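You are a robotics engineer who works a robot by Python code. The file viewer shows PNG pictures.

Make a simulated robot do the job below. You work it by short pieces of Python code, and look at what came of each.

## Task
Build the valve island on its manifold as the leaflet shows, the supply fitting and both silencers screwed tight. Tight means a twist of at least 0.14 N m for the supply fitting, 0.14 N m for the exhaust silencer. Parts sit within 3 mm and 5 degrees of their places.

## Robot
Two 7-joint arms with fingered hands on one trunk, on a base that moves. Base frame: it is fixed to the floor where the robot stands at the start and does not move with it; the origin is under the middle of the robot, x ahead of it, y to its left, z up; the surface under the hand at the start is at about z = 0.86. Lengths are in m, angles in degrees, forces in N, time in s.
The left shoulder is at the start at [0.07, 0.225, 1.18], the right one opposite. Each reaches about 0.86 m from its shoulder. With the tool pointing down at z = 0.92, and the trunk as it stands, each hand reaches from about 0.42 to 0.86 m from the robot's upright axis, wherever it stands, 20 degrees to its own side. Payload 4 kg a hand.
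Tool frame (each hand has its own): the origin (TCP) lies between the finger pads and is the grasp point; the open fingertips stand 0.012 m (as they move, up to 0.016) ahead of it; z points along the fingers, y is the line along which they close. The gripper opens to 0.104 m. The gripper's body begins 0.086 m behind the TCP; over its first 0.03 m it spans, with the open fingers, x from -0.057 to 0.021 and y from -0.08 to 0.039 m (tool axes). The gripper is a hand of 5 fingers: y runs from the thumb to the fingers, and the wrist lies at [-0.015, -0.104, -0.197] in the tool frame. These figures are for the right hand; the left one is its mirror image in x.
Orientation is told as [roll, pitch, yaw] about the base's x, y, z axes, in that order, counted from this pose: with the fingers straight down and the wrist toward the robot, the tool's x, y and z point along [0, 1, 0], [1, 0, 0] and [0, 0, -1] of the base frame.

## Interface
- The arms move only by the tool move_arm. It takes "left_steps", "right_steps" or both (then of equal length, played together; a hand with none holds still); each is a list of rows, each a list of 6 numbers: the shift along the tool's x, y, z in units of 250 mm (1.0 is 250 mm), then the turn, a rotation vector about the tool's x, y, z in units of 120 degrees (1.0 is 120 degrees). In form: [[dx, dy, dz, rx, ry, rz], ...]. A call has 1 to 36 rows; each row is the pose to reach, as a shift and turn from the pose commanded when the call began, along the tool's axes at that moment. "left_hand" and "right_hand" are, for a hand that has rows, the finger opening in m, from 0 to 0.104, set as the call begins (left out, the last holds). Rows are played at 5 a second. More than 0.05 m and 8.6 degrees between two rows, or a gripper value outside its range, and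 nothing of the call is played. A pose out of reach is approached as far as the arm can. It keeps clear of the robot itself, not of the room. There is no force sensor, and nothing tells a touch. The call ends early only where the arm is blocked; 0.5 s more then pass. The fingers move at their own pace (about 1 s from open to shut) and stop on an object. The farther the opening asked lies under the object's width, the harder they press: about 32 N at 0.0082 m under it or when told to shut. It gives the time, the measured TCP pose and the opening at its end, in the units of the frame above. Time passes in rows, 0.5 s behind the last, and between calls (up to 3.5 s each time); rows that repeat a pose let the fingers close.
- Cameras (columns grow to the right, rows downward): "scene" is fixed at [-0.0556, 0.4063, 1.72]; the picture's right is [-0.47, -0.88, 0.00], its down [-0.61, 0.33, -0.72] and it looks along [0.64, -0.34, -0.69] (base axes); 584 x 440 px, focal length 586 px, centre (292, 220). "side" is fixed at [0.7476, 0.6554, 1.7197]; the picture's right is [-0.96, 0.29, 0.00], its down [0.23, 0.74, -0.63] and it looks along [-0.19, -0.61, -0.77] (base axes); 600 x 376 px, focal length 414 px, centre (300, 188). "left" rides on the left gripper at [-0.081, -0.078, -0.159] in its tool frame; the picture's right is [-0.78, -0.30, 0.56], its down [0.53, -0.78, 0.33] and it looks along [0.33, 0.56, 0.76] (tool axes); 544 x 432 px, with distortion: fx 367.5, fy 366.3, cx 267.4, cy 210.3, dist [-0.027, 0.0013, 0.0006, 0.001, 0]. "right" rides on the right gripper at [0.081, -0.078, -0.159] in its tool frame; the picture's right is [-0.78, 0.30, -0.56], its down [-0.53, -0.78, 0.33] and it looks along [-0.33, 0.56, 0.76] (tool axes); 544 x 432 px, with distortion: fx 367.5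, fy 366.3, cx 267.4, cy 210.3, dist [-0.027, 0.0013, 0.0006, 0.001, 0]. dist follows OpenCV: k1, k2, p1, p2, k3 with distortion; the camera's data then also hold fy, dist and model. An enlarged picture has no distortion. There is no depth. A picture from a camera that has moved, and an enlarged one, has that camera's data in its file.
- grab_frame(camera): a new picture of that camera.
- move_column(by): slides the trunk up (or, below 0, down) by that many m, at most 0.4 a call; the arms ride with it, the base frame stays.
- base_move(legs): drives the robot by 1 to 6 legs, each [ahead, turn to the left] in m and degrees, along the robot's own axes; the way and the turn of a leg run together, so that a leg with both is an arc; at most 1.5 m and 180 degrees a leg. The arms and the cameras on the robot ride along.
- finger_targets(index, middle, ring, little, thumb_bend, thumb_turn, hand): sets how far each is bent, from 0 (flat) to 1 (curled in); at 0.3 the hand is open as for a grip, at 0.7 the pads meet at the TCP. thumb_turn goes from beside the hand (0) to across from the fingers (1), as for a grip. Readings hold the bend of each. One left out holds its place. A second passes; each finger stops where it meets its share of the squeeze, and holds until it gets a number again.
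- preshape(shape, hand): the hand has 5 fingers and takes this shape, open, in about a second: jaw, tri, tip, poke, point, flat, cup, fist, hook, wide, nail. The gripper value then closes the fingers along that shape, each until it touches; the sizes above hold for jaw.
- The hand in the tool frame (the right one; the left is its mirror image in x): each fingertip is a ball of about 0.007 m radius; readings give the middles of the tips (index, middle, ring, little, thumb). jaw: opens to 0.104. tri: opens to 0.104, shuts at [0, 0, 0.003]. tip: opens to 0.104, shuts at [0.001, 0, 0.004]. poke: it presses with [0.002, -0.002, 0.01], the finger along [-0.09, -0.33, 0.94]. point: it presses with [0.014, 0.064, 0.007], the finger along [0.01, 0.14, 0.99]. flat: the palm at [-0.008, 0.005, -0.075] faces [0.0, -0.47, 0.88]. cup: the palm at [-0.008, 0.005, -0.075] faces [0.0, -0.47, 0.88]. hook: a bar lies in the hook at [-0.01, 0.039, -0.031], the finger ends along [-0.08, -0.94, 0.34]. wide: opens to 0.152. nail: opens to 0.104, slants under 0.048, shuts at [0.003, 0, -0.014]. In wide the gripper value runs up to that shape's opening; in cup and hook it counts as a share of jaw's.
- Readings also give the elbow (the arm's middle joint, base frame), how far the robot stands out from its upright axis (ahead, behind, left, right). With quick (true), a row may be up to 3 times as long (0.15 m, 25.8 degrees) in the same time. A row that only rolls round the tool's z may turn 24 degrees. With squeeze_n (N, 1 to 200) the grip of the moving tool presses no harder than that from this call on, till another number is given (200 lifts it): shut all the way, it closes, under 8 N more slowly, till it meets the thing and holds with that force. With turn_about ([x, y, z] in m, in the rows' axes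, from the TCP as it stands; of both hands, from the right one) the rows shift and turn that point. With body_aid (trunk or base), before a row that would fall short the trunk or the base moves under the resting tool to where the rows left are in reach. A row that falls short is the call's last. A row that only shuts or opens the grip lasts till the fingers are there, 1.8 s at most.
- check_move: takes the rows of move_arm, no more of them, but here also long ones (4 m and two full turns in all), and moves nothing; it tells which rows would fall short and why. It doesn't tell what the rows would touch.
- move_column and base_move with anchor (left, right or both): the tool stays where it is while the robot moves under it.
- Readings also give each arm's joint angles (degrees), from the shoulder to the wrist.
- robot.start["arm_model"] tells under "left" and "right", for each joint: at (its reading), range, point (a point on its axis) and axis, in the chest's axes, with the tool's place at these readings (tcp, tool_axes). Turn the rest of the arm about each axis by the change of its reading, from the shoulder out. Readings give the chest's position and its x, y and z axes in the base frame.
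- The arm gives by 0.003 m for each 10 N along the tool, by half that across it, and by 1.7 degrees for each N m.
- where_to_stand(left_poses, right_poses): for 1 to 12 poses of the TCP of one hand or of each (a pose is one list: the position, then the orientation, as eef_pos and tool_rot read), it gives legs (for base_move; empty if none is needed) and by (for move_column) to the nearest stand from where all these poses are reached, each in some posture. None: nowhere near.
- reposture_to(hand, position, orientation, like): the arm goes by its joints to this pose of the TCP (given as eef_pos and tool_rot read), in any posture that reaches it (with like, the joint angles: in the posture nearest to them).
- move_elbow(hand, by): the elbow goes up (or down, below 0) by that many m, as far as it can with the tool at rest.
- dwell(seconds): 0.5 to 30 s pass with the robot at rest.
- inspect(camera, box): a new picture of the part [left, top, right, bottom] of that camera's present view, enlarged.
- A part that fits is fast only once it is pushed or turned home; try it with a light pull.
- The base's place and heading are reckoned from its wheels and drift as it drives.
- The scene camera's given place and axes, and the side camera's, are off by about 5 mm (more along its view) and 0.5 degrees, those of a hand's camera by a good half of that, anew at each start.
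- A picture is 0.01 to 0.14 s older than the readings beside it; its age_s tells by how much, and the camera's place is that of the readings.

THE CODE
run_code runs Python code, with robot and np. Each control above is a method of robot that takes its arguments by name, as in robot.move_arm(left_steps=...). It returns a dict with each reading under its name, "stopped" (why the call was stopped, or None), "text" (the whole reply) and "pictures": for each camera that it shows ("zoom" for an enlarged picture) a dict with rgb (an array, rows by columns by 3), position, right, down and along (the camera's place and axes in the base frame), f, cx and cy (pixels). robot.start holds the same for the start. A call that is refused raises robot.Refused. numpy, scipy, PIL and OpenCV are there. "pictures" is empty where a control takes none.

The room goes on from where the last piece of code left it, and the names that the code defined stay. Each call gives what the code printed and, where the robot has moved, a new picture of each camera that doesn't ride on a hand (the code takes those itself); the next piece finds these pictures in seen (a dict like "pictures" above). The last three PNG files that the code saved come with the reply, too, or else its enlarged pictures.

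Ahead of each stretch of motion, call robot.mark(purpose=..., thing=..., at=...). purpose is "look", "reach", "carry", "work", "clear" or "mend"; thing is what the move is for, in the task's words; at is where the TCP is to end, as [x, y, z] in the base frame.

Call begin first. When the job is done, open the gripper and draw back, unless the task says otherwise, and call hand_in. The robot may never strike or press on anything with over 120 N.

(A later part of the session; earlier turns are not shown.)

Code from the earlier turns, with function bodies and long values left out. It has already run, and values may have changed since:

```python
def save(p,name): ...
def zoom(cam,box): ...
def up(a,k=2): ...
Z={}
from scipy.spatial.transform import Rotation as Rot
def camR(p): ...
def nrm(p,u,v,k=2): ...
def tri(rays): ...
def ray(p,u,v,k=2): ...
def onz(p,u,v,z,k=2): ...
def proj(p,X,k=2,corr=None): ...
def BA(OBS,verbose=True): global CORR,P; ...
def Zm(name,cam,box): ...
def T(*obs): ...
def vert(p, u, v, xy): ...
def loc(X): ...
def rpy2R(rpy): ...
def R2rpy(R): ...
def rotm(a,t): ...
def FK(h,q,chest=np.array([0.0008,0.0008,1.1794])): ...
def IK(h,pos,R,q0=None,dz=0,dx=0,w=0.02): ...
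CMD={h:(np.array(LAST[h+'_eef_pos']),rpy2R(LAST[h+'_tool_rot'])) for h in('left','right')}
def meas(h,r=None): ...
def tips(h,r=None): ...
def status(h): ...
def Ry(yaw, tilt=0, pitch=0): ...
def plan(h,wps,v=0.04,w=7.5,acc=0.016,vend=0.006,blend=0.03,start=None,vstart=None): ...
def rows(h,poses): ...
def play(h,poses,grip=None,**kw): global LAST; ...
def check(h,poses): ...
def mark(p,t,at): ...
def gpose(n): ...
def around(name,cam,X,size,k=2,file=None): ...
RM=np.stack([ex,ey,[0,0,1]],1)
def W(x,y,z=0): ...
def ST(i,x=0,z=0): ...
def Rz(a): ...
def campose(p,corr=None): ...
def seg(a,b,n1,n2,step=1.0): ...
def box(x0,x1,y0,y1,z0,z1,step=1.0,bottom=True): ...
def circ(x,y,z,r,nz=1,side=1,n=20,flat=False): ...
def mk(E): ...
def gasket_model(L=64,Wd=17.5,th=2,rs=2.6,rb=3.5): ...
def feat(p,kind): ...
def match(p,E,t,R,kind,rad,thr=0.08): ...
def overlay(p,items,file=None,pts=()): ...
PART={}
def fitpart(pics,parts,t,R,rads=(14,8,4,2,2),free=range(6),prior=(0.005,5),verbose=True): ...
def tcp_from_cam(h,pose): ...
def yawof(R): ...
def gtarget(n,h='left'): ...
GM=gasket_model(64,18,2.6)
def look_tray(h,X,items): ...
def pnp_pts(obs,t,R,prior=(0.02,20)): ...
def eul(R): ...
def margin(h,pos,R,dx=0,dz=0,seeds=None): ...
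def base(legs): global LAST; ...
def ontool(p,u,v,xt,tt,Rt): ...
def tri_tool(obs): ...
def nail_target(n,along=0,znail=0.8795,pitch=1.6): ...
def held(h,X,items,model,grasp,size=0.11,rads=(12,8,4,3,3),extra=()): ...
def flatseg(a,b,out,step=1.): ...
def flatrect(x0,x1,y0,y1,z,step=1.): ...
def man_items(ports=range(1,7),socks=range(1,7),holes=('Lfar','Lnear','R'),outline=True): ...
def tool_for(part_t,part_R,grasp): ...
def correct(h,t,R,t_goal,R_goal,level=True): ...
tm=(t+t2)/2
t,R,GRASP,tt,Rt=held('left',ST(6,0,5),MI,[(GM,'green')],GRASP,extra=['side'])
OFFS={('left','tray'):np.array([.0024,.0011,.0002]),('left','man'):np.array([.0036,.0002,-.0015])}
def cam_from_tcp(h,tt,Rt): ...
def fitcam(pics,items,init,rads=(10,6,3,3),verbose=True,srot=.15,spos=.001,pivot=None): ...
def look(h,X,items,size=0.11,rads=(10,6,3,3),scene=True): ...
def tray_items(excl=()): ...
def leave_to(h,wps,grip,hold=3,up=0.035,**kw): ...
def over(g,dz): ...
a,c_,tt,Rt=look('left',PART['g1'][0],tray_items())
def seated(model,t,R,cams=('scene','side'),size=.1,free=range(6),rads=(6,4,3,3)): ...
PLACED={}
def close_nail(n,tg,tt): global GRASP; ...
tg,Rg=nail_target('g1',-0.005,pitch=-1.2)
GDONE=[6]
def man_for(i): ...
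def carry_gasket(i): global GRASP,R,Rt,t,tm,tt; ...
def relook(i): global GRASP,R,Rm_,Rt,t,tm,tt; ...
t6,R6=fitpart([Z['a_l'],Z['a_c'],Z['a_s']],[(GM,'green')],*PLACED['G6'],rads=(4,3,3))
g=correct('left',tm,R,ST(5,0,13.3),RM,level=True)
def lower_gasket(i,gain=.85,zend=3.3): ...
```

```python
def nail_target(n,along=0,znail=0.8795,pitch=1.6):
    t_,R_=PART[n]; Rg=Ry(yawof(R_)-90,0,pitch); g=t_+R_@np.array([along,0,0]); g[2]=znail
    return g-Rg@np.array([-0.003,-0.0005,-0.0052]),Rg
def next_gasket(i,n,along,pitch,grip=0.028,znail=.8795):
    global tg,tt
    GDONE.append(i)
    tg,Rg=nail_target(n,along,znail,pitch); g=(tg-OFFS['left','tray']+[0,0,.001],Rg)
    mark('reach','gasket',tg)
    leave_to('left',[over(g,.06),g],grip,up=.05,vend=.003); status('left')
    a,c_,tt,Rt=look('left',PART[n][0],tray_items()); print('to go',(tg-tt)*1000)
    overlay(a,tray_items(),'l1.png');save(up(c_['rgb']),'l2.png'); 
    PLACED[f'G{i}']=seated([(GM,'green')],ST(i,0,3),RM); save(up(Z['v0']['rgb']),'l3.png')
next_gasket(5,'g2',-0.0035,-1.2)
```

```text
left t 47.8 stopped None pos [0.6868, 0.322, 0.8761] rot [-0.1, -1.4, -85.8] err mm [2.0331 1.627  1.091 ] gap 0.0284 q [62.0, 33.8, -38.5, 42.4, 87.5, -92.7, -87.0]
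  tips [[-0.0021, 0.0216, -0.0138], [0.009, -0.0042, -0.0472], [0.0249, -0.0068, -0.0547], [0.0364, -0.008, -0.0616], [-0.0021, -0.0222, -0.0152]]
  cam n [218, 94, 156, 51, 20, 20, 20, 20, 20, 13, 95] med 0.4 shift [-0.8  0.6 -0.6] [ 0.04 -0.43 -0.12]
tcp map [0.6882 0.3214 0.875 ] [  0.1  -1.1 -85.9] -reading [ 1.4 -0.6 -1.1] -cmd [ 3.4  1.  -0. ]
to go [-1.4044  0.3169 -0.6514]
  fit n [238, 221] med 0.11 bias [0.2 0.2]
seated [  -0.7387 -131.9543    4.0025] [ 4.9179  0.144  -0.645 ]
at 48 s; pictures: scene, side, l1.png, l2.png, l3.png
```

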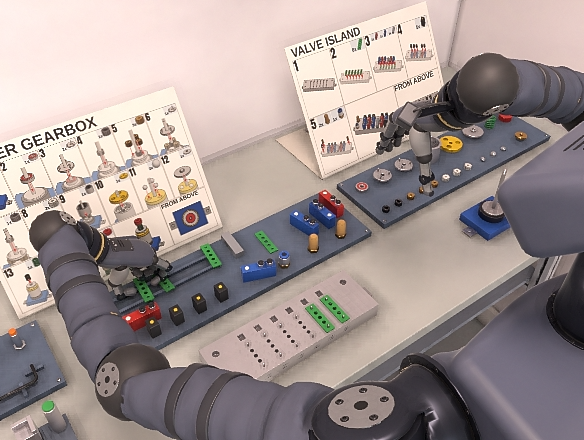

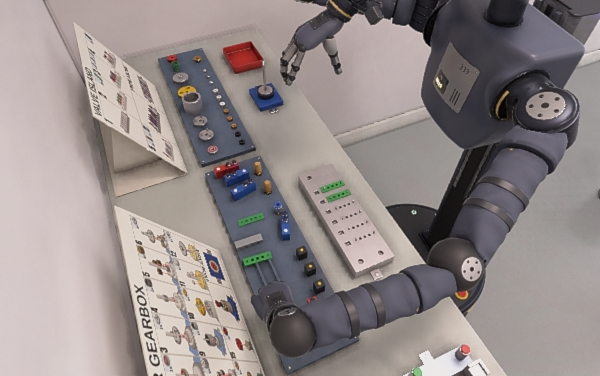

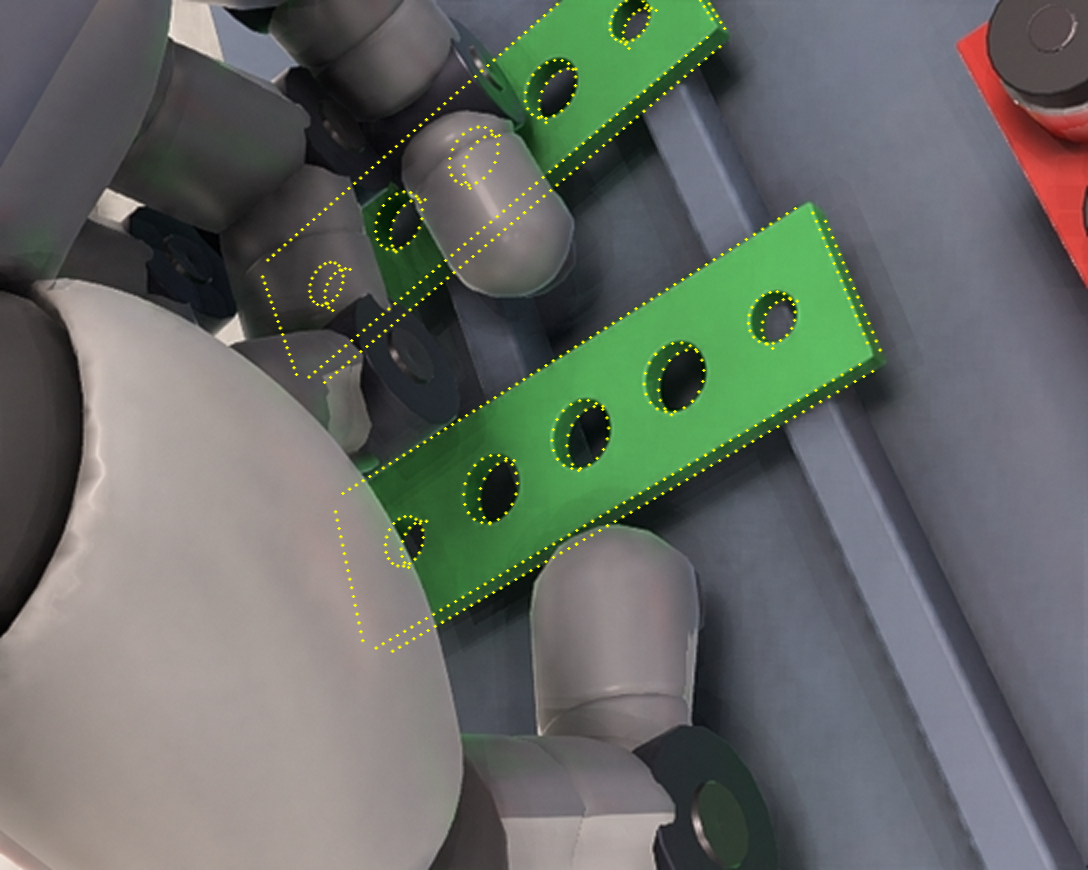

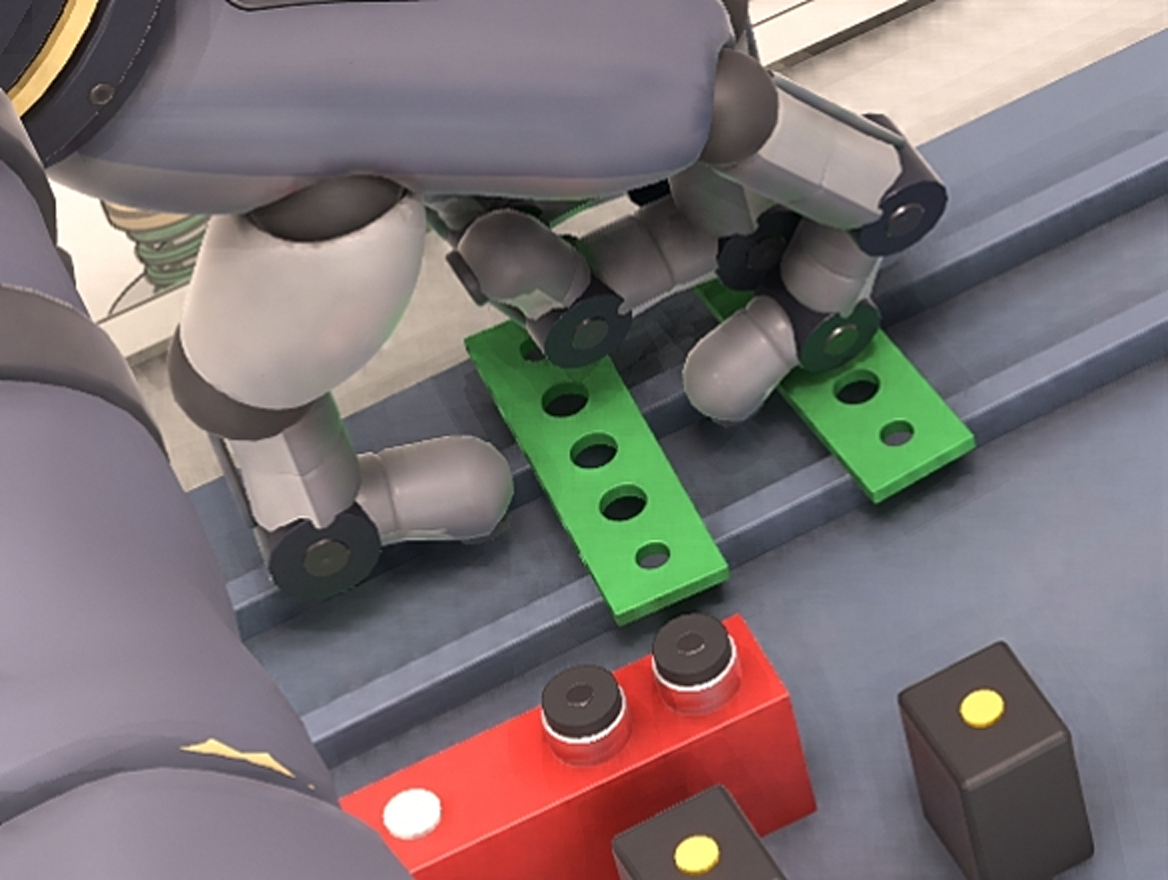

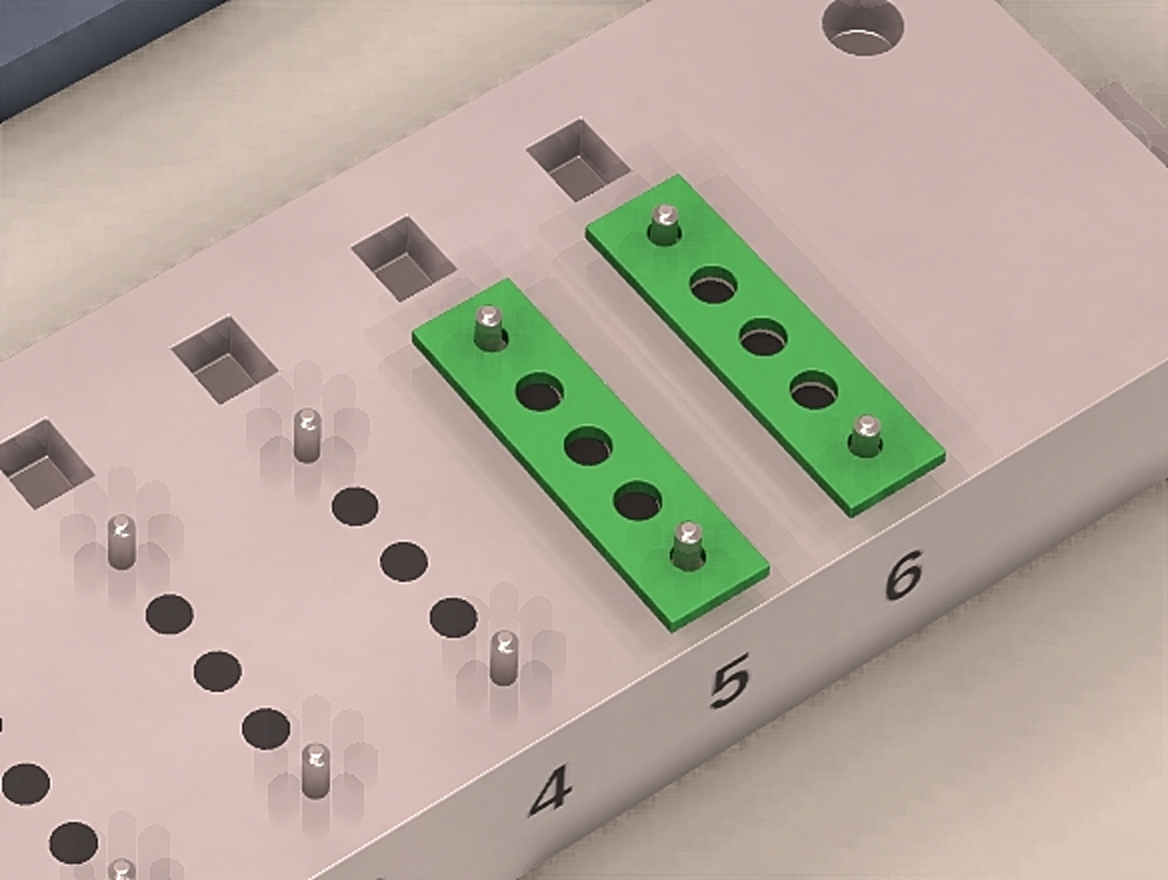

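```python
for th in (2.6,3.0,3.3):
    G=gasket_model(64,18,th); print('th',th)
    seated([(G,'green')],*PLACED['G5']); seated([(G,'green')],*PLACED['G6']); seated([(G,'green')],*PART['g6']); seated([(G,'green')],*PART['g5'])
around('b_c','scene',np.array([.66,.1,.885]),0.2,file='l1.png');around('b_s','side',np.array([.66,.1,.885]),0.25,file='l2.png');
```

```text
th 2.6
  fit n [238, 223] med 0.11 bias [0.2 0.2]
seated [  -0.7329 -131.9593    3.9938] [ 4.976   0.113  -0.6284]
  fit n [216, 224] med 0.12 bias [-0.1 -0.1]
seated [   0.3383 -165.3483    3.8693] [ 3.5305 -0.1126  0.0012]
  fit n [241, 255] med 0.22 bias [0.3 0.3]
seated [ 222.7348 -167.1662  -14.0335] [ 3.3369  0.1292 -2.968 ]
  fit n [226, 245] med 0.3 bias [0.9 1.3]
seated [247.7531 -54.5926  -6.2025] [ 5.6583 -0.0328 -5.5671]
th 3.0
  fit n [235, 223] med 0.11 bias [-0.2 -0.1]
seated [  -0.7185 -131.9751    4.1792] [ 4.8047  0.1414 -0.6431]
  fit n [216, 223] med 0.12 bias [-0.4 -0.4]
seated [   0.36   -165.3816    4.0297] [ 3.5464 -0.1124 -0.0006]
  fit n [238, 254] med 0.22 bias [-0.1  0. ]
seated [ 222.7294 -167.1631  -13.8106] [ 3.3652  0.161  -2.9882]
  fit n [222, 242] med 0.31 bias [0.6 1.1]
seated [247.8068 -54.6363  -6.0876] [ 5.4872 -0.0064 -5.5874]
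th 3.3
  fit n [234, 221] med 0.11 bias [-0.5 -0.4]
seated [  -0.7052 -132.0026    4.2951] [ 4.6916  0.1249 -0.6362]
  fit n [214, 221] med 0.11 bias [-0.7 -0.6]
seated [   0.366  -165.4014    4.152 ] [ 3.423  -0.0835 -0.0183]
  fit n [230, 252] med 0.22 bias [-0.3 -0.2]
seated [ 222.6838 -167.1405  -13.618 ] [ 3.1602  0.1931 -3.007 ]
  fit n [221, 242] med 0.35 bias [0.4 0.9]
seated [247.819  -54.6432  -5.9568] [ 5.3015  0.0772 -5.6232]
at 48 s; pictures: l1.png, l2.png
```

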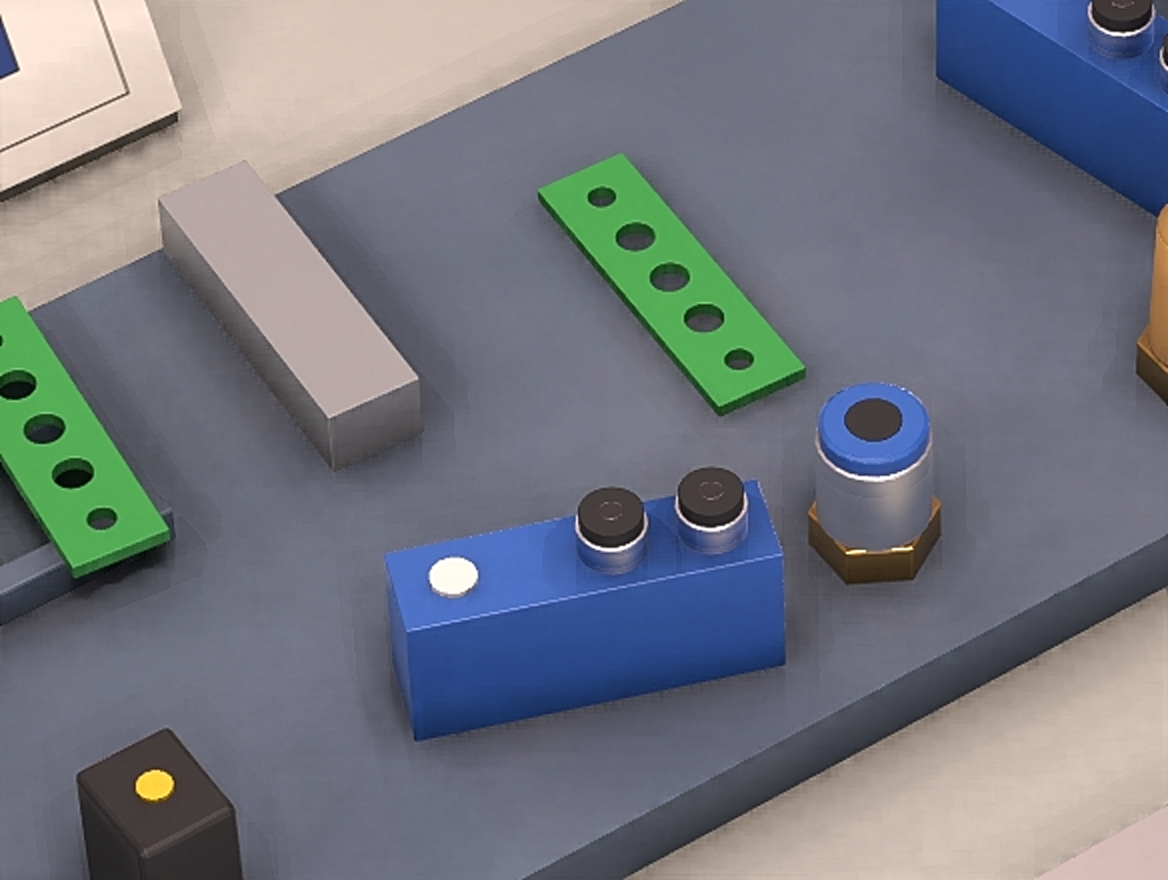

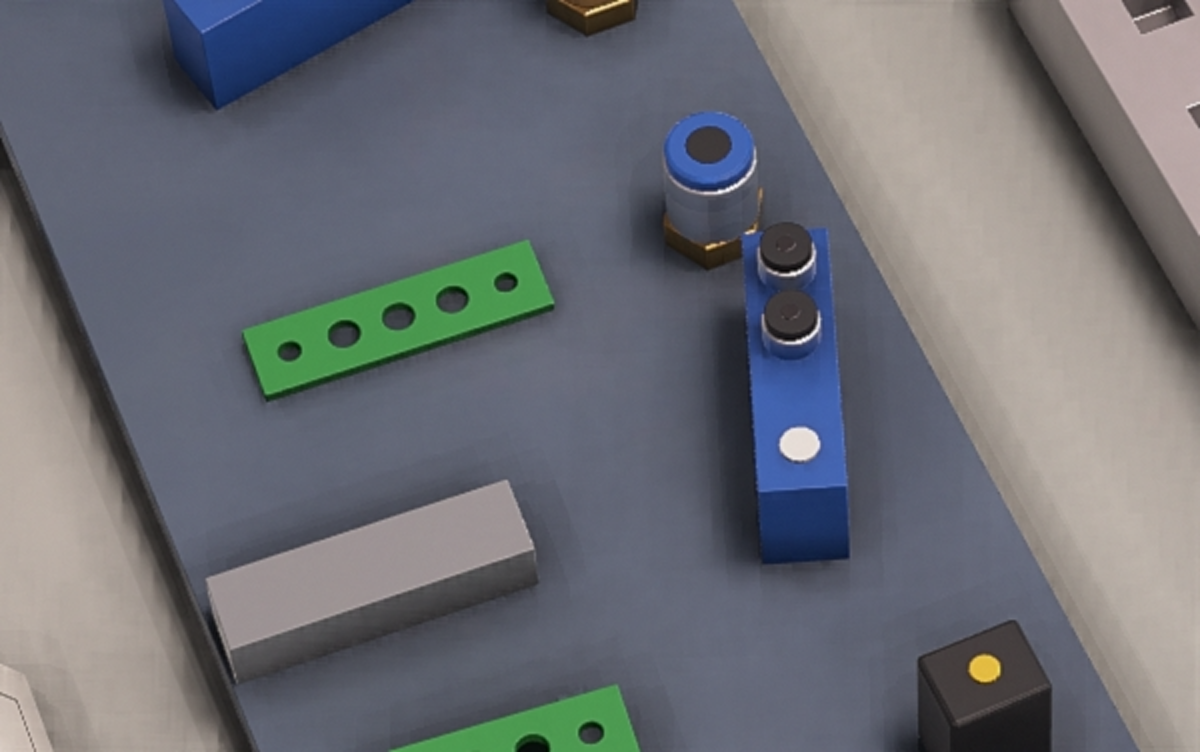

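```python
P['blue0_dot']=T(('b_c',453,577),('b_s',799,444))[0]; P['blue0_f1']=T(('b_c',711,490),('b_s',786,243))[0]; print(P['blue0_dot'],P['blue0_f1'])
close_nail('g2',tg,tt)
```

```text
[0.6284 0.1385 0.9016] [0.6189 0.0956 0.91  ]
left t 49.3 stopped None pos [0.6853, 0.3227, 0.8763] rot [-0.1, -1.3, -85.8] err mm [1.9375 2.0101 1.9424] gap 0.0113 q [61.8, 34.1, -38.4, 43.1, 87.6, -92.7, -86.7]
  tips [[-0.0034, 0.0127, -0.0132], [0.0073, -0.0045, -0.0524], [0.0248, -0.0067, -0.0601], [0.036, -0.008, -0.066], [-0.0032, -0.0162, -0.015]]
  cam n [97, 10, 51, 20, 20, 20, 20, 20, 95] med 0.3 shift [-0.3  0.3 -0.2] [ 0.07 -0.37  0.01]
tcp map [0.6869 0.322  0.8754] [  0.   -0.9 -85.8] -reading [ 1.6 -0.7 -0.9] -cmd [3.6 1.3 1.1]
  fit n [193, 195] med 0.51 bias [1.  0.8]
[0.6872 0.3224 0.8831] [1.6601 0.0921 4.2259] in tool [ 0.2749 -0.2526 -7.7154]
at 49 s; pictures: scene, side, l1.png, l2.png
```

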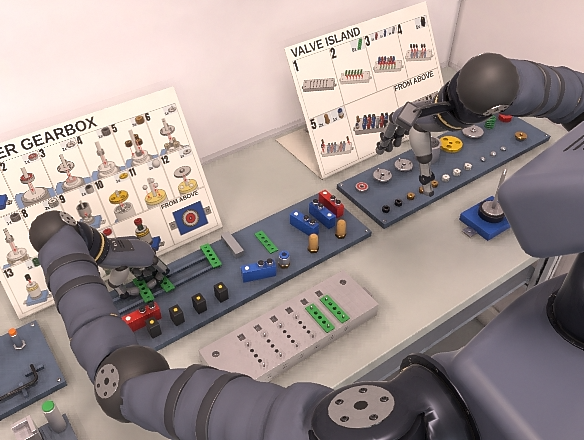

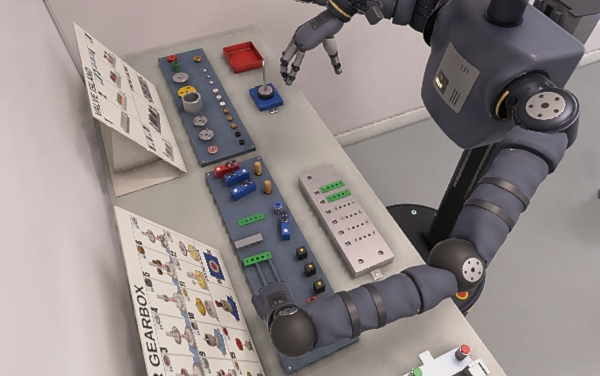

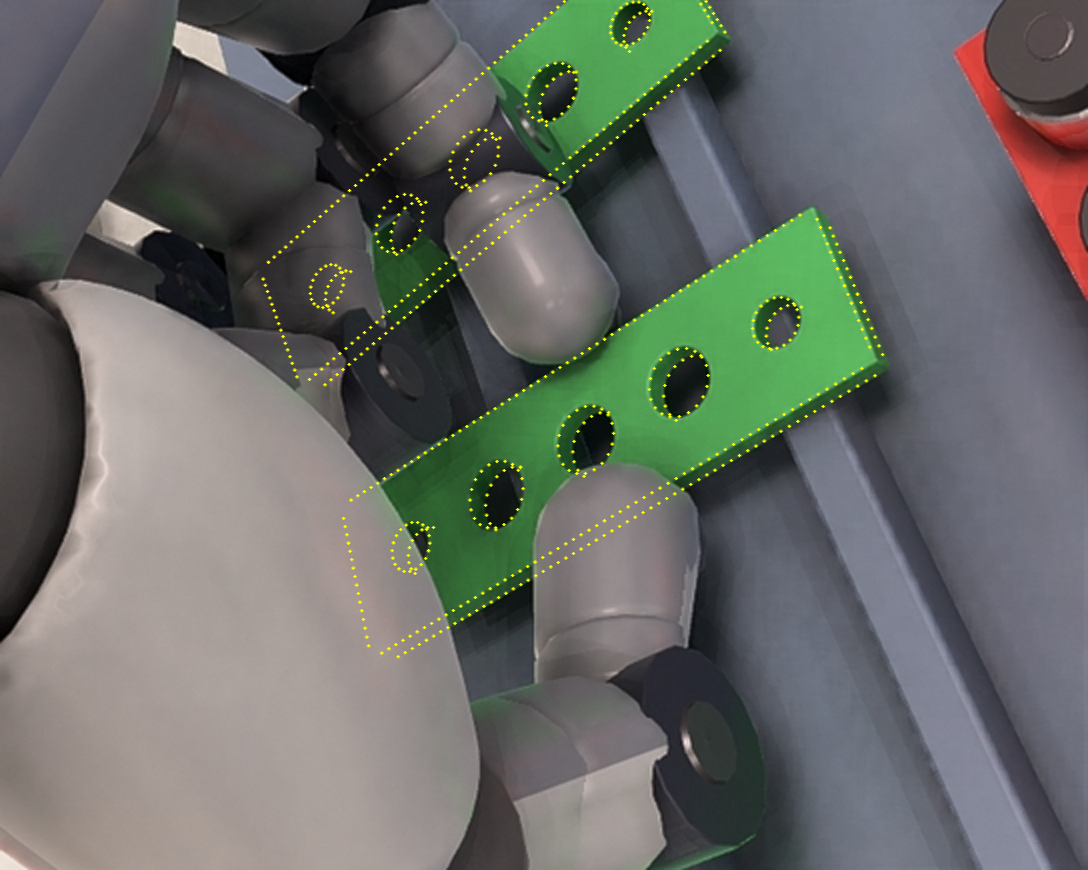

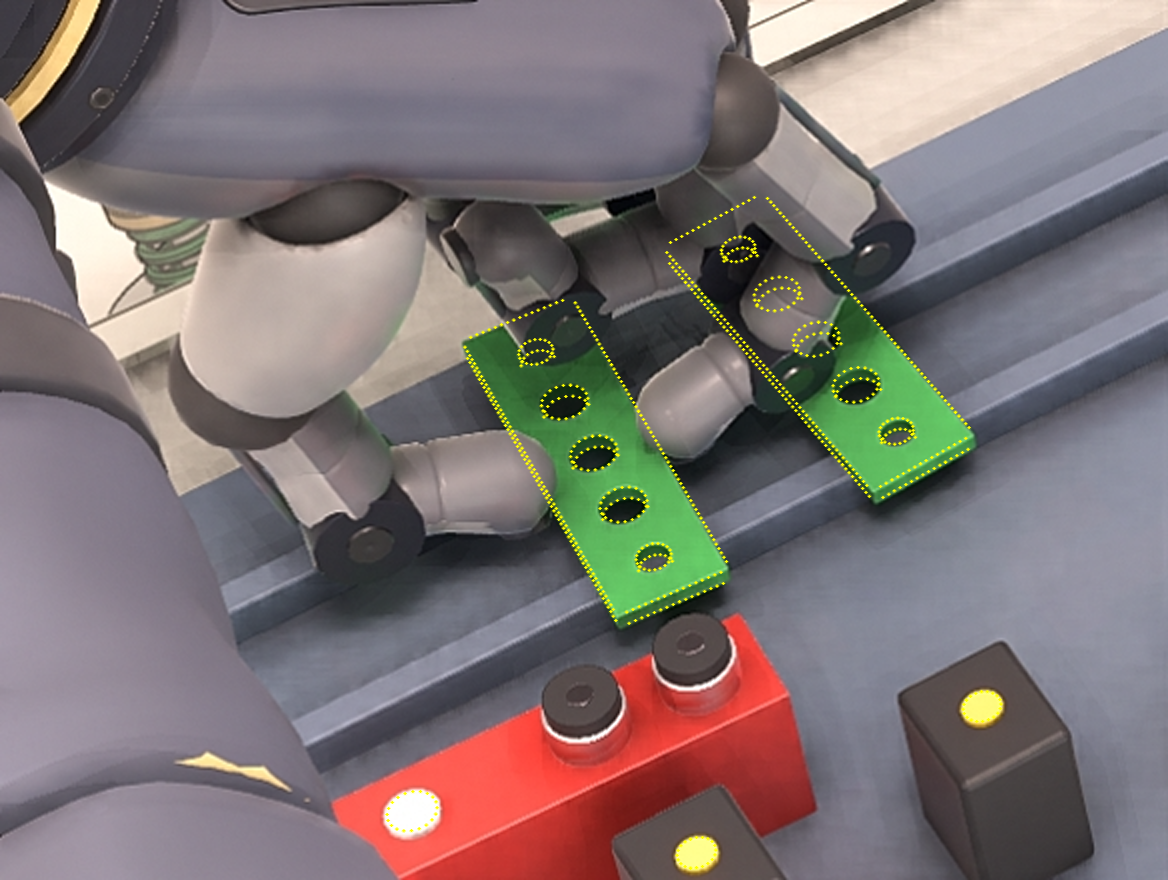

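```python
def carry_gasket(i):
    global t,R,GRASP,tt,Rt,tm
    GRASP=(np.array([GRASP[0][0]-.0008,-.0012,-.0098]),Rot.from_rotvec([0,2.8,0],degrees=True).as_matrix()@GRASP[1])
    tg,Rg=tool_for(ST(i,0,15),RM,GRASP); p0,Rc=CMD['left']
    g=tg-OFFS['left','man']
    mark('carry','gasket',tool_for(ST(i,0,4),RM,GRASP)[0])
    lift=[(p0+[0,0,dz],Rc) for dz in(.004,.011,.019)]
    ps=lift+plan('left',[(np.array([p0[0],p0[1],0.945]),Rc),(g+[0,0,0.045],Rg),(g,Rg)],v=.038,vend=.002,acc=.012,start=lift[-1])
    c=check('left',ps); assert c.startswith('every row'),c
    play('left',ps); status('left'); relook(i)
carry_gasket(4)
```

```text
left t 53.3 stopped None pos [0.4643, 0.1034, 0.8958] rot [-2.5, -2.5, -82.3] err mm [ 1.4408 -0.5675 -0.5389] gap 0.0109 q [35.7, 44.1, -40.9, 120.0, 80.0, -76.3, -26.3]
  tips [[-0.0034, 0.0127, -0.0132], [0.0082, -0.003, -0.0569], [0.0253, -0.0058, -0.0627], [0.0374, -0.006, -0.0691], [-0.003, -0.0162, -0.0136]]
  cam n [24, 29, 79, 27, 8] med 0.26 shift [-0.1 -0.1  0.6] [-0.04  0.06 -0.02]
tcp map [0.4664 0.1025 0.8939] [ -2.8  -2.2 -82.3] -reading [ 2.1 -0.9 -1.9] -cmd [ 3.6 -1.5 -2.4]
  fit n [189, 174, 123] med 0.57 bias [-0.4  0.  -0.6]
part [0.4659 0.1041 0.9033] [ 0.0711 -2.379   8.3195] in tool [-0.7462 -1.2542 -9.4068] change [-0.2211 -0.0542  0.3932] [-0.3311  2.5126 -0.4875]
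loc [-1.8206 -0.2686 13.2835] [ 0.0711 -2.379   0.8866]
  fit n [174, 119] med 0.26 bias [-0.3 -0.5]
fixed cams only [-1.8447 -0.4399 13.3434] [-0.3893 -2.959   1.0545]
at 53 s; pictures: scene, side, l1.png, l2.png, l3.png
```

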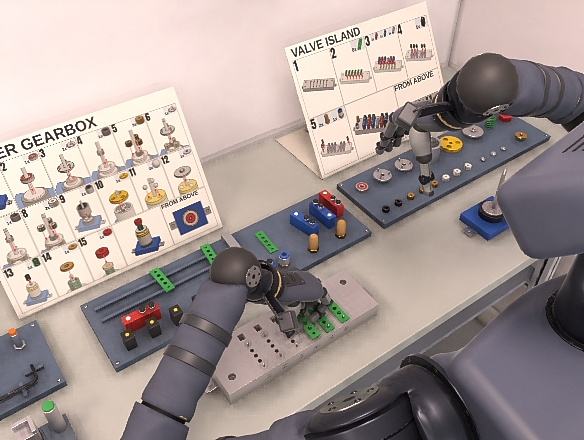

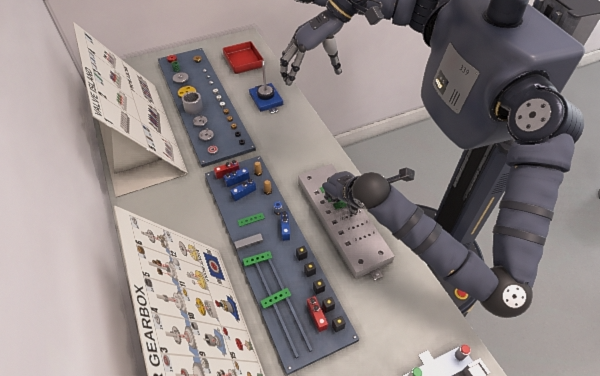

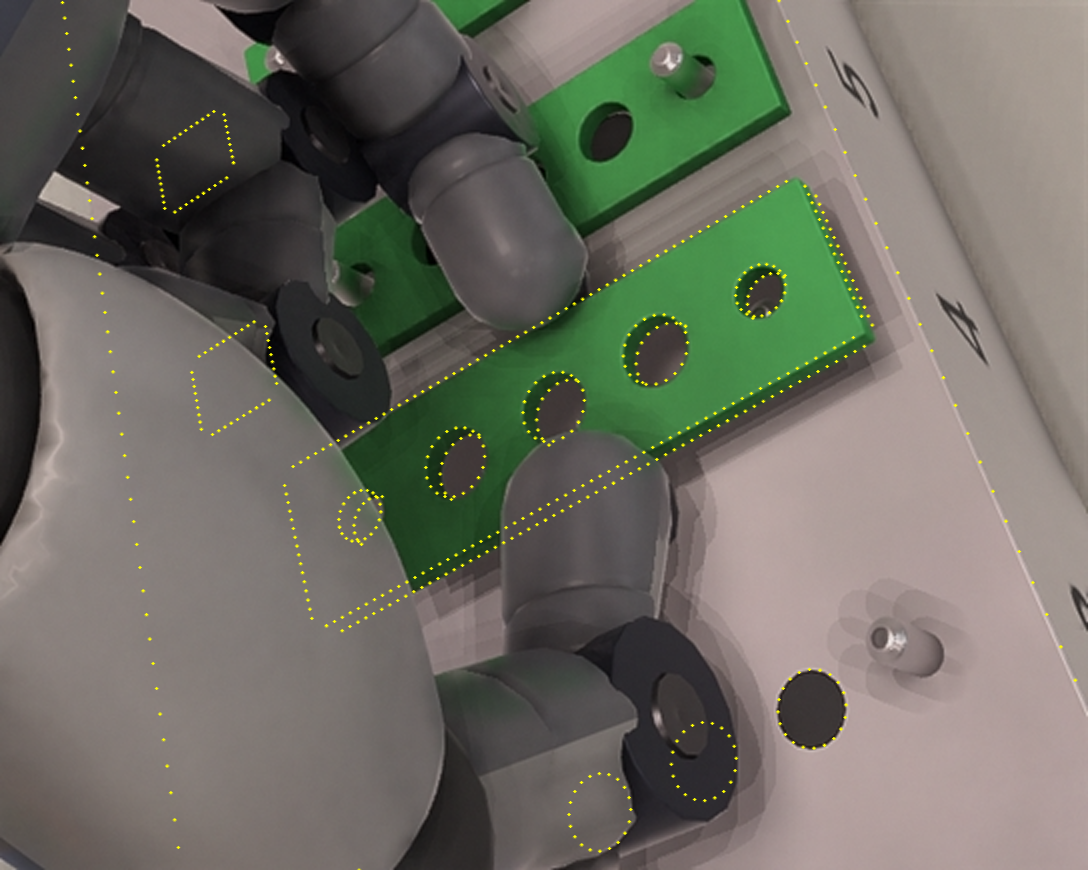

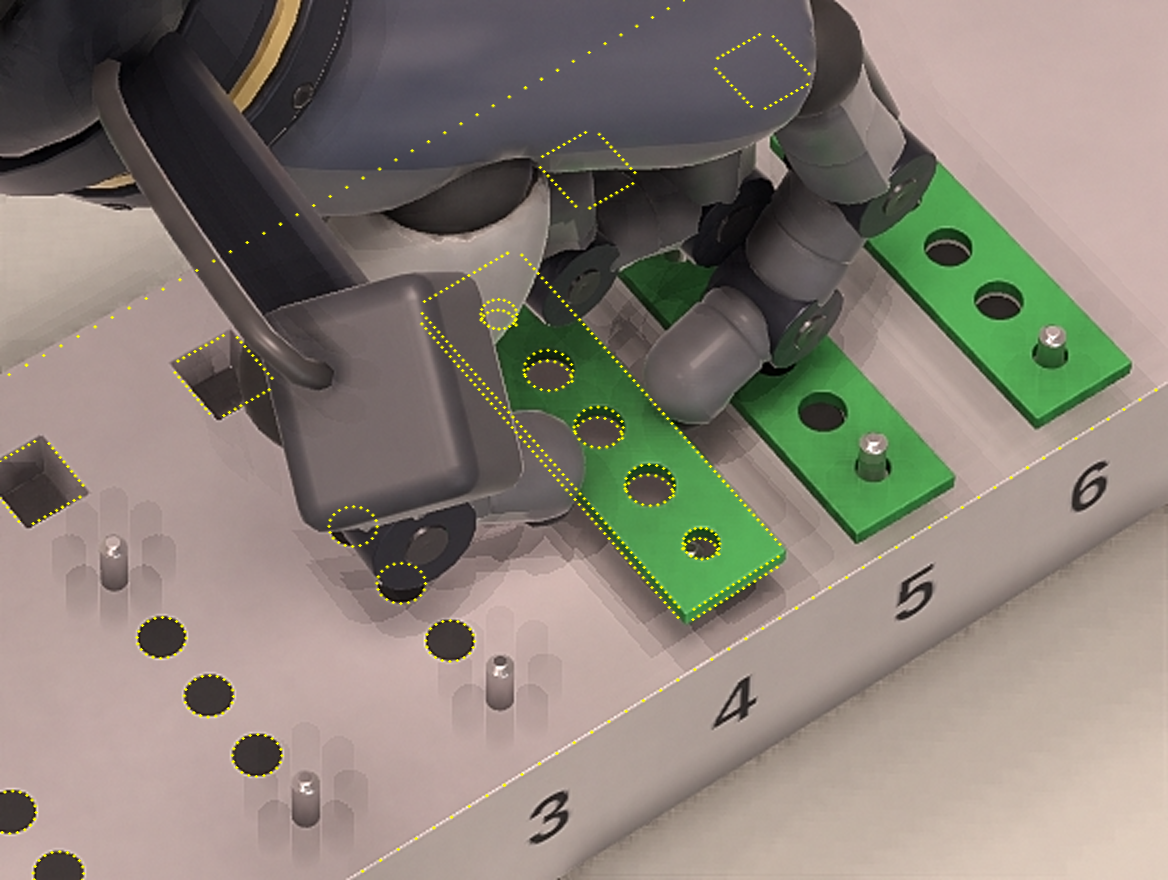

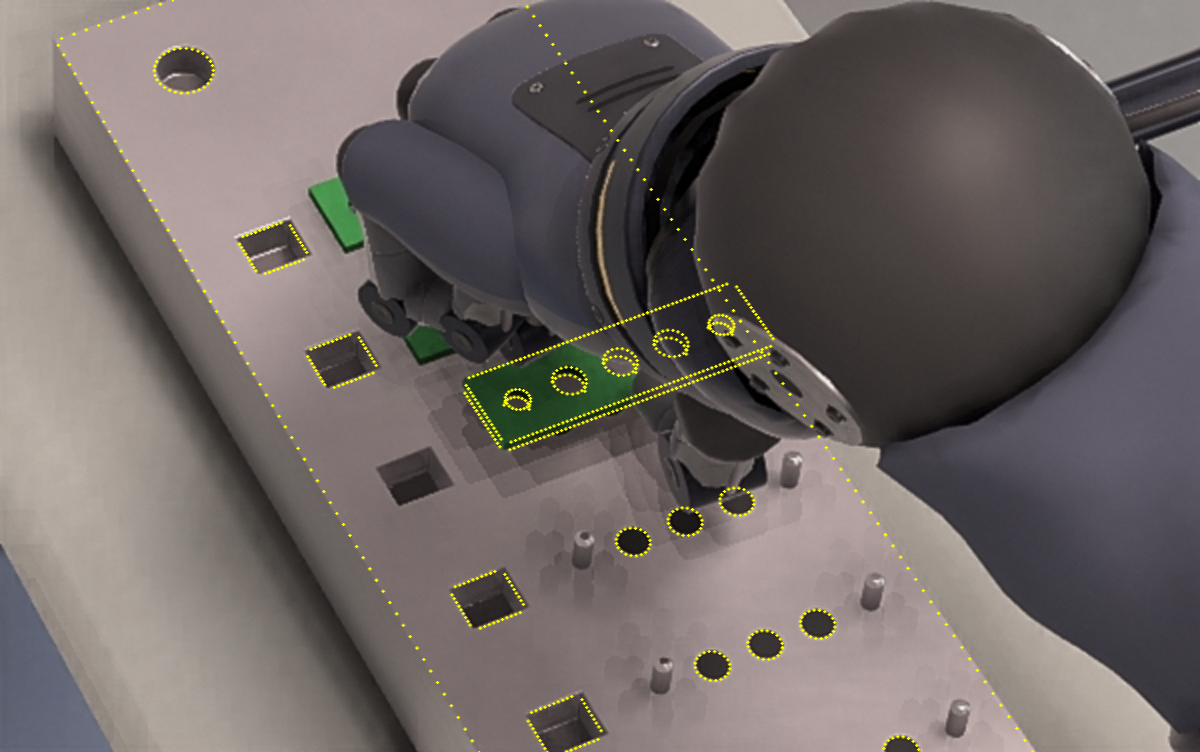

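```python
def lower_gasket(i,gain=.9,zend=3.6):
    goal=ST(i,0,zend); goal[:2]=tm[:2]+gain*(goal[:2]-tm[:2])
    e=eul(RM.T@R); Rn=RM@Rot.from_euler('xyz',[0,e[1]*.8,e[2]],degrees=True).as_matrix()
    g=correct('left',tm,Rn,goal,RM,level=True); top=tm[2]-goal[2]; z12=(12.9-zend)/1000
    zs=[min(top,max(z12,(top+z12)/2)),min(top,z12)]+[z for z in(.0075,.0055,.003,.001,0) if z<top]
    play('left',[(g[0]+[0,0,z],g[1]) for z in zs]); status('left'); relook(i)
lower_gasket(4,gain=.85)
```

```text
left t 54.8 stopped None pos [0.4649, 0.1042, 0.8889] rot [-4.7, -2.7, -82.9] err mm [ 0.868  -0.2195  2.2789] gap 0.0109 q [35.5, 43.6, -41.2, 117.5, 81.8, -76.6, -28.4]
  tips [[-0.0034, 0.0127, -0.0132], [0.0082, -0.003, -0.0569], [0.0253, -0.0058, -0.0627], [0.0374, -0.006, -0.0691], [-0.003, -0.0162, -0.0136]]
  cam n [21, 27, 78, 25] med 0.25 shift [ 0.4  0.4 -0.8] [-0.02 -0.   -0.1 ]
tcp map [0.4675 0.1037 0.8858] [ -4.9  -2.4 -83. ] -reading [ 2.6 -0.5 -3.1] -cmd [ 3.5 -0.7 -0.8]
  fit n [183, 186, 85] med 0.53 bias [-0.1 -0.2 -1. ]
part [0.4677 0.105  0.895 ] [ 1.0699 -1.4951  7.6763] in tool [-0.436  -0.9232 -9.1805] change [0.3101 0.331  0.2262] [ 1.166   1.2515 -0.1915]
loc [0.0908 0.4594 4.9555] [ 1.0699 -1.4951  0.2434]
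  fit n [186, 85] med 0.26 bias [-0.2 -0.3]
fixed cams only [-0.185   0.5633  5.5856] [ 2.1799 -1.544   0.2267]
at 55 s; pictures: scene, side, l1.png, l2.png, l3.png
```

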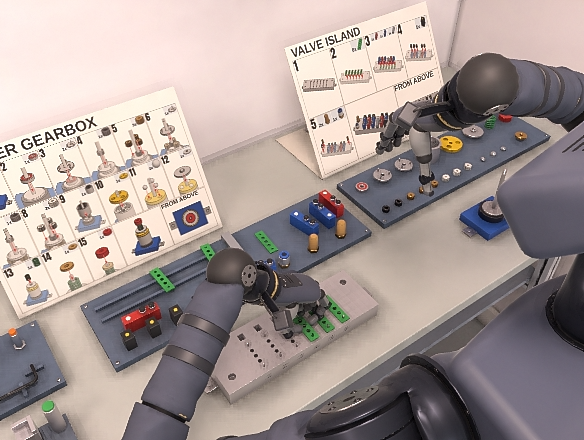

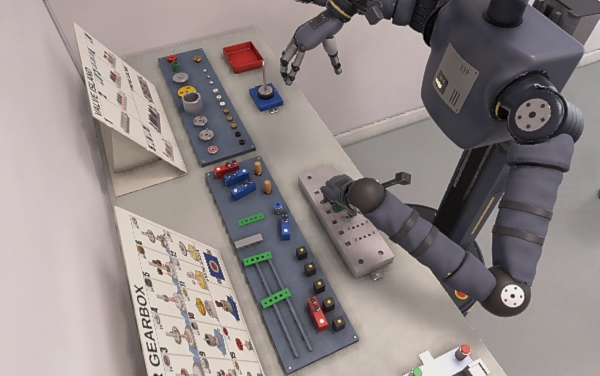

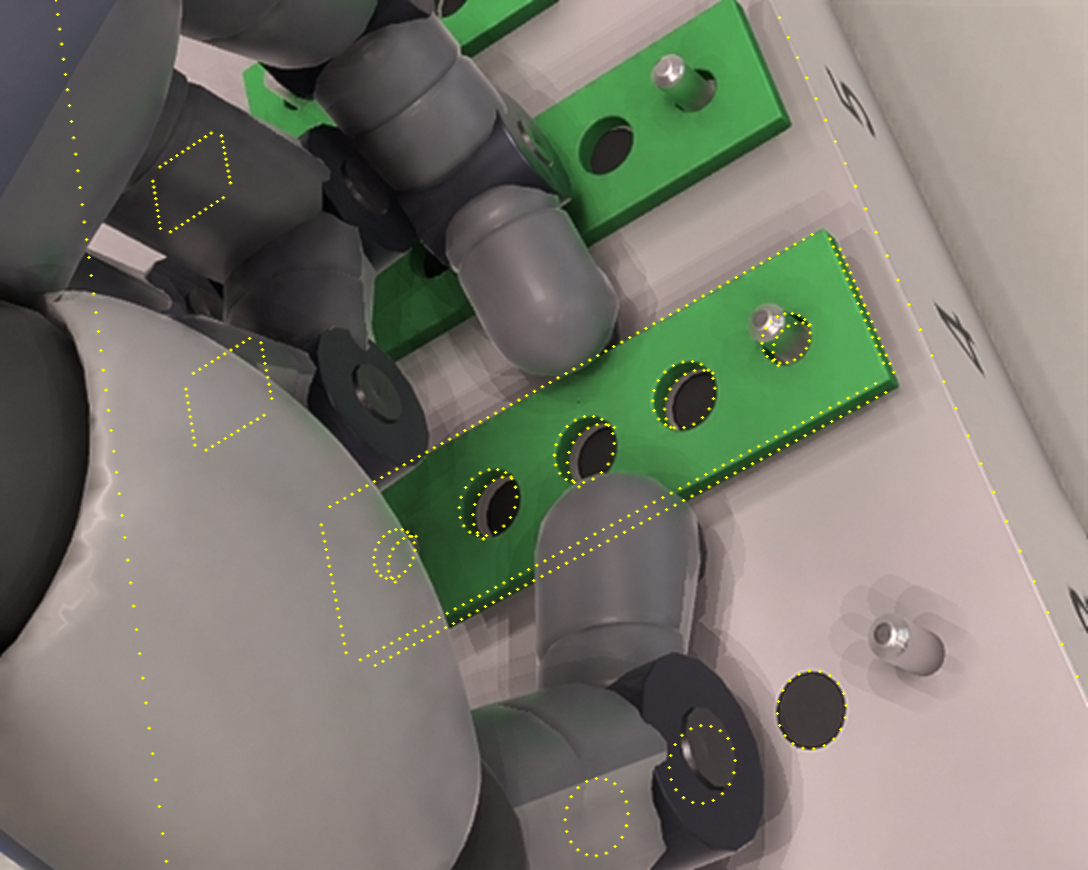

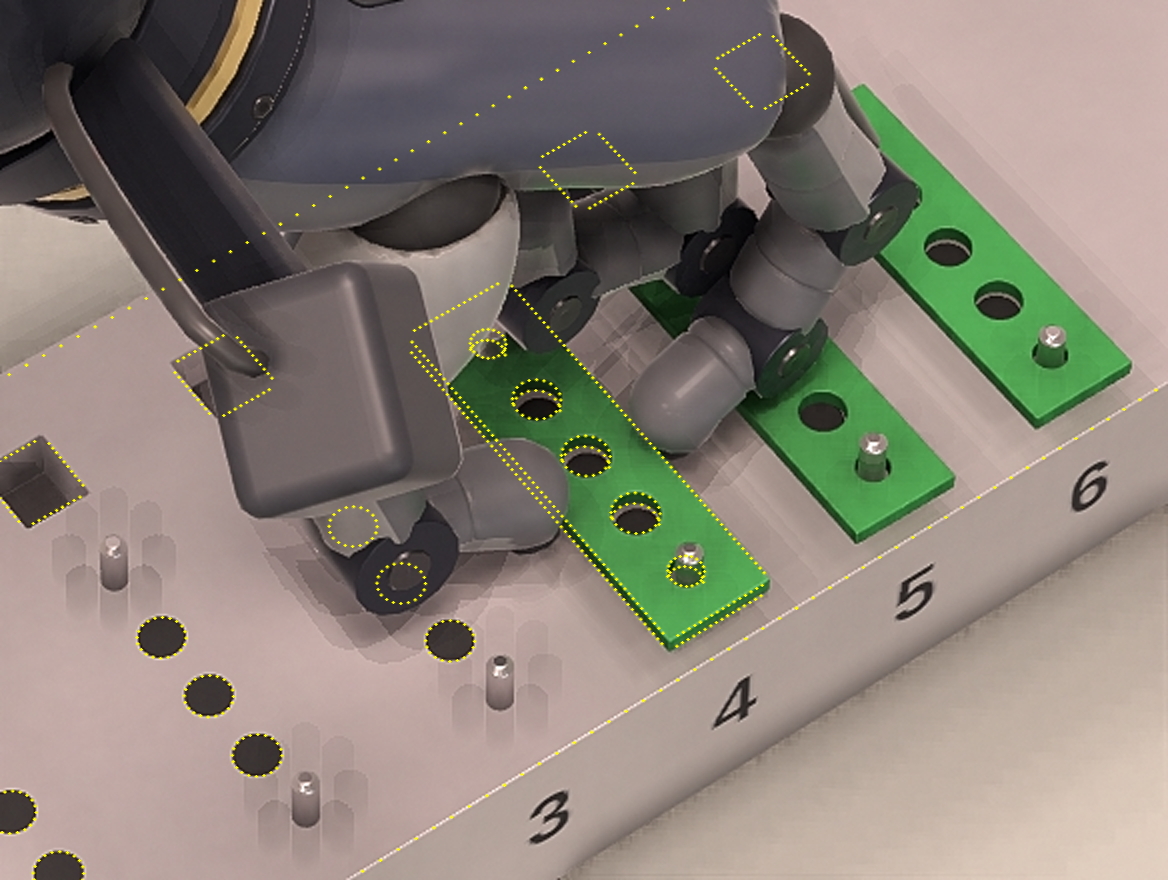

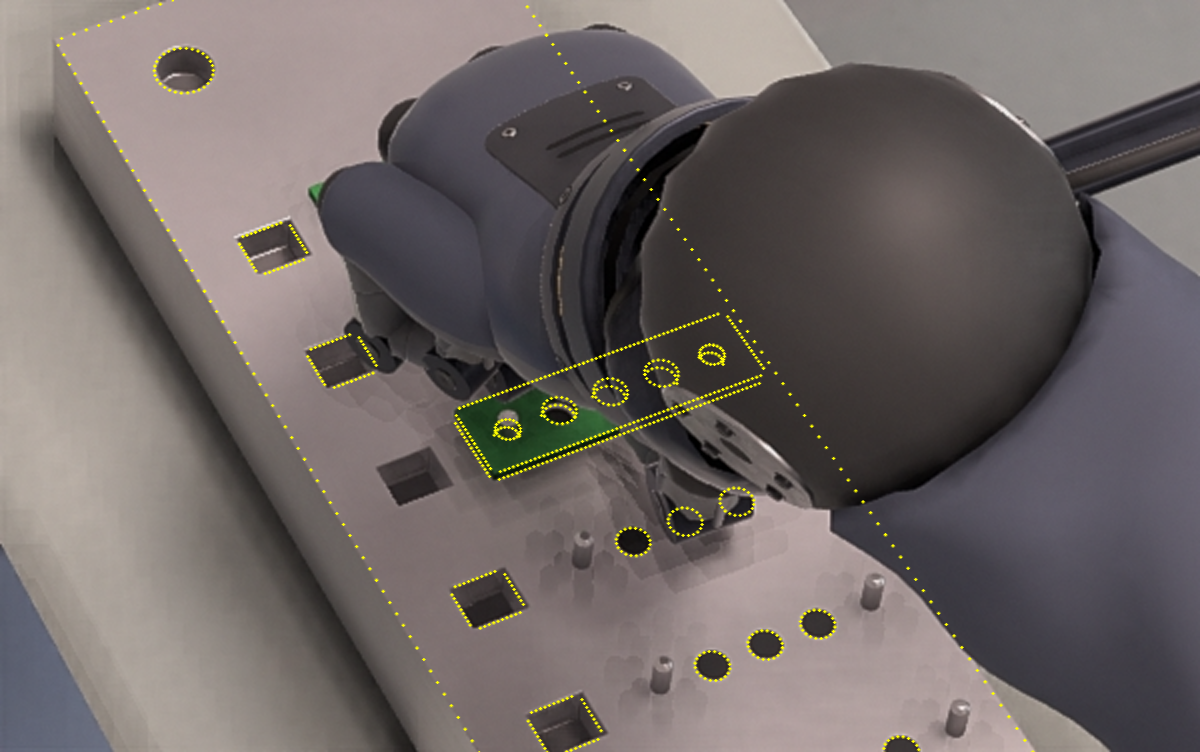

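```python
def remeasure(n,model,cams=('scene','side'),free=(0,1,5),rads=(10,6,4,3)):
    t0,R0=PART[n]; pics=[around('v%d'%i,c,t0,.1) for i,c in enumerate(cams)]
    PART[n]=fitpart(pics,model,t0,R0,rads=rads,free=free); print(n,PART[n][0],yawof(PART[n][1]),'moved',(PART[n][0]-t0)*1000)
remeasure('g3',[(GM,'green')])
next_gasket(4,'g3',-0.003,0)
```

```text
fit n [235, 253] med 0.59 bias [0.5 0.8]
g3 [0.692  0.2849 0.884 ] 11.496892167908733 moved [-0.4813 -0.0518  0.    ]
left t 59.3 stopped None pos [0.6904, 0.2849, 0.8752] rot [0.0, -0.1, -78.3] err mm [1.2178 1.7031 0.4192] gap 0.0279 q [58.0, 34.4, -38.2, 54.0, 85.5, -86.4, -72.5]
  tips [[-0.0015, 0.0212, -0.0142], [0.0085, -0.0032, -0.0469], [0.0248, -0.0063, -0.0541], [0.0372, -0.0097, -0.0619], [-0.0017, -0.0215, -0.015]]
  cam n [211, 17, 12, 152, 11, 20, 20, 20, 13, 39, 22] med 0.37 shift [-0.4  0.3 -0.6] [-0.08 -0.33 -0.17]
tcp map [0.6919 0.2843 0.8739] [  0.1   0.1 -78.5] -reading [ 1.5 -0.6 -1.3] -cmd [ 2.7  1.1 -0.9]
to go [0.2677 0.1623 0.4235]
  fit n [238, 239] med 0.09 bias [0.1 0.2]
seated [ -0.1277 -98.5422   3.9213] [ 5.3239 -0.0507  0.0657]
at 59 s; pictures: scene, side, l1.png, l2.png, l3.png
```

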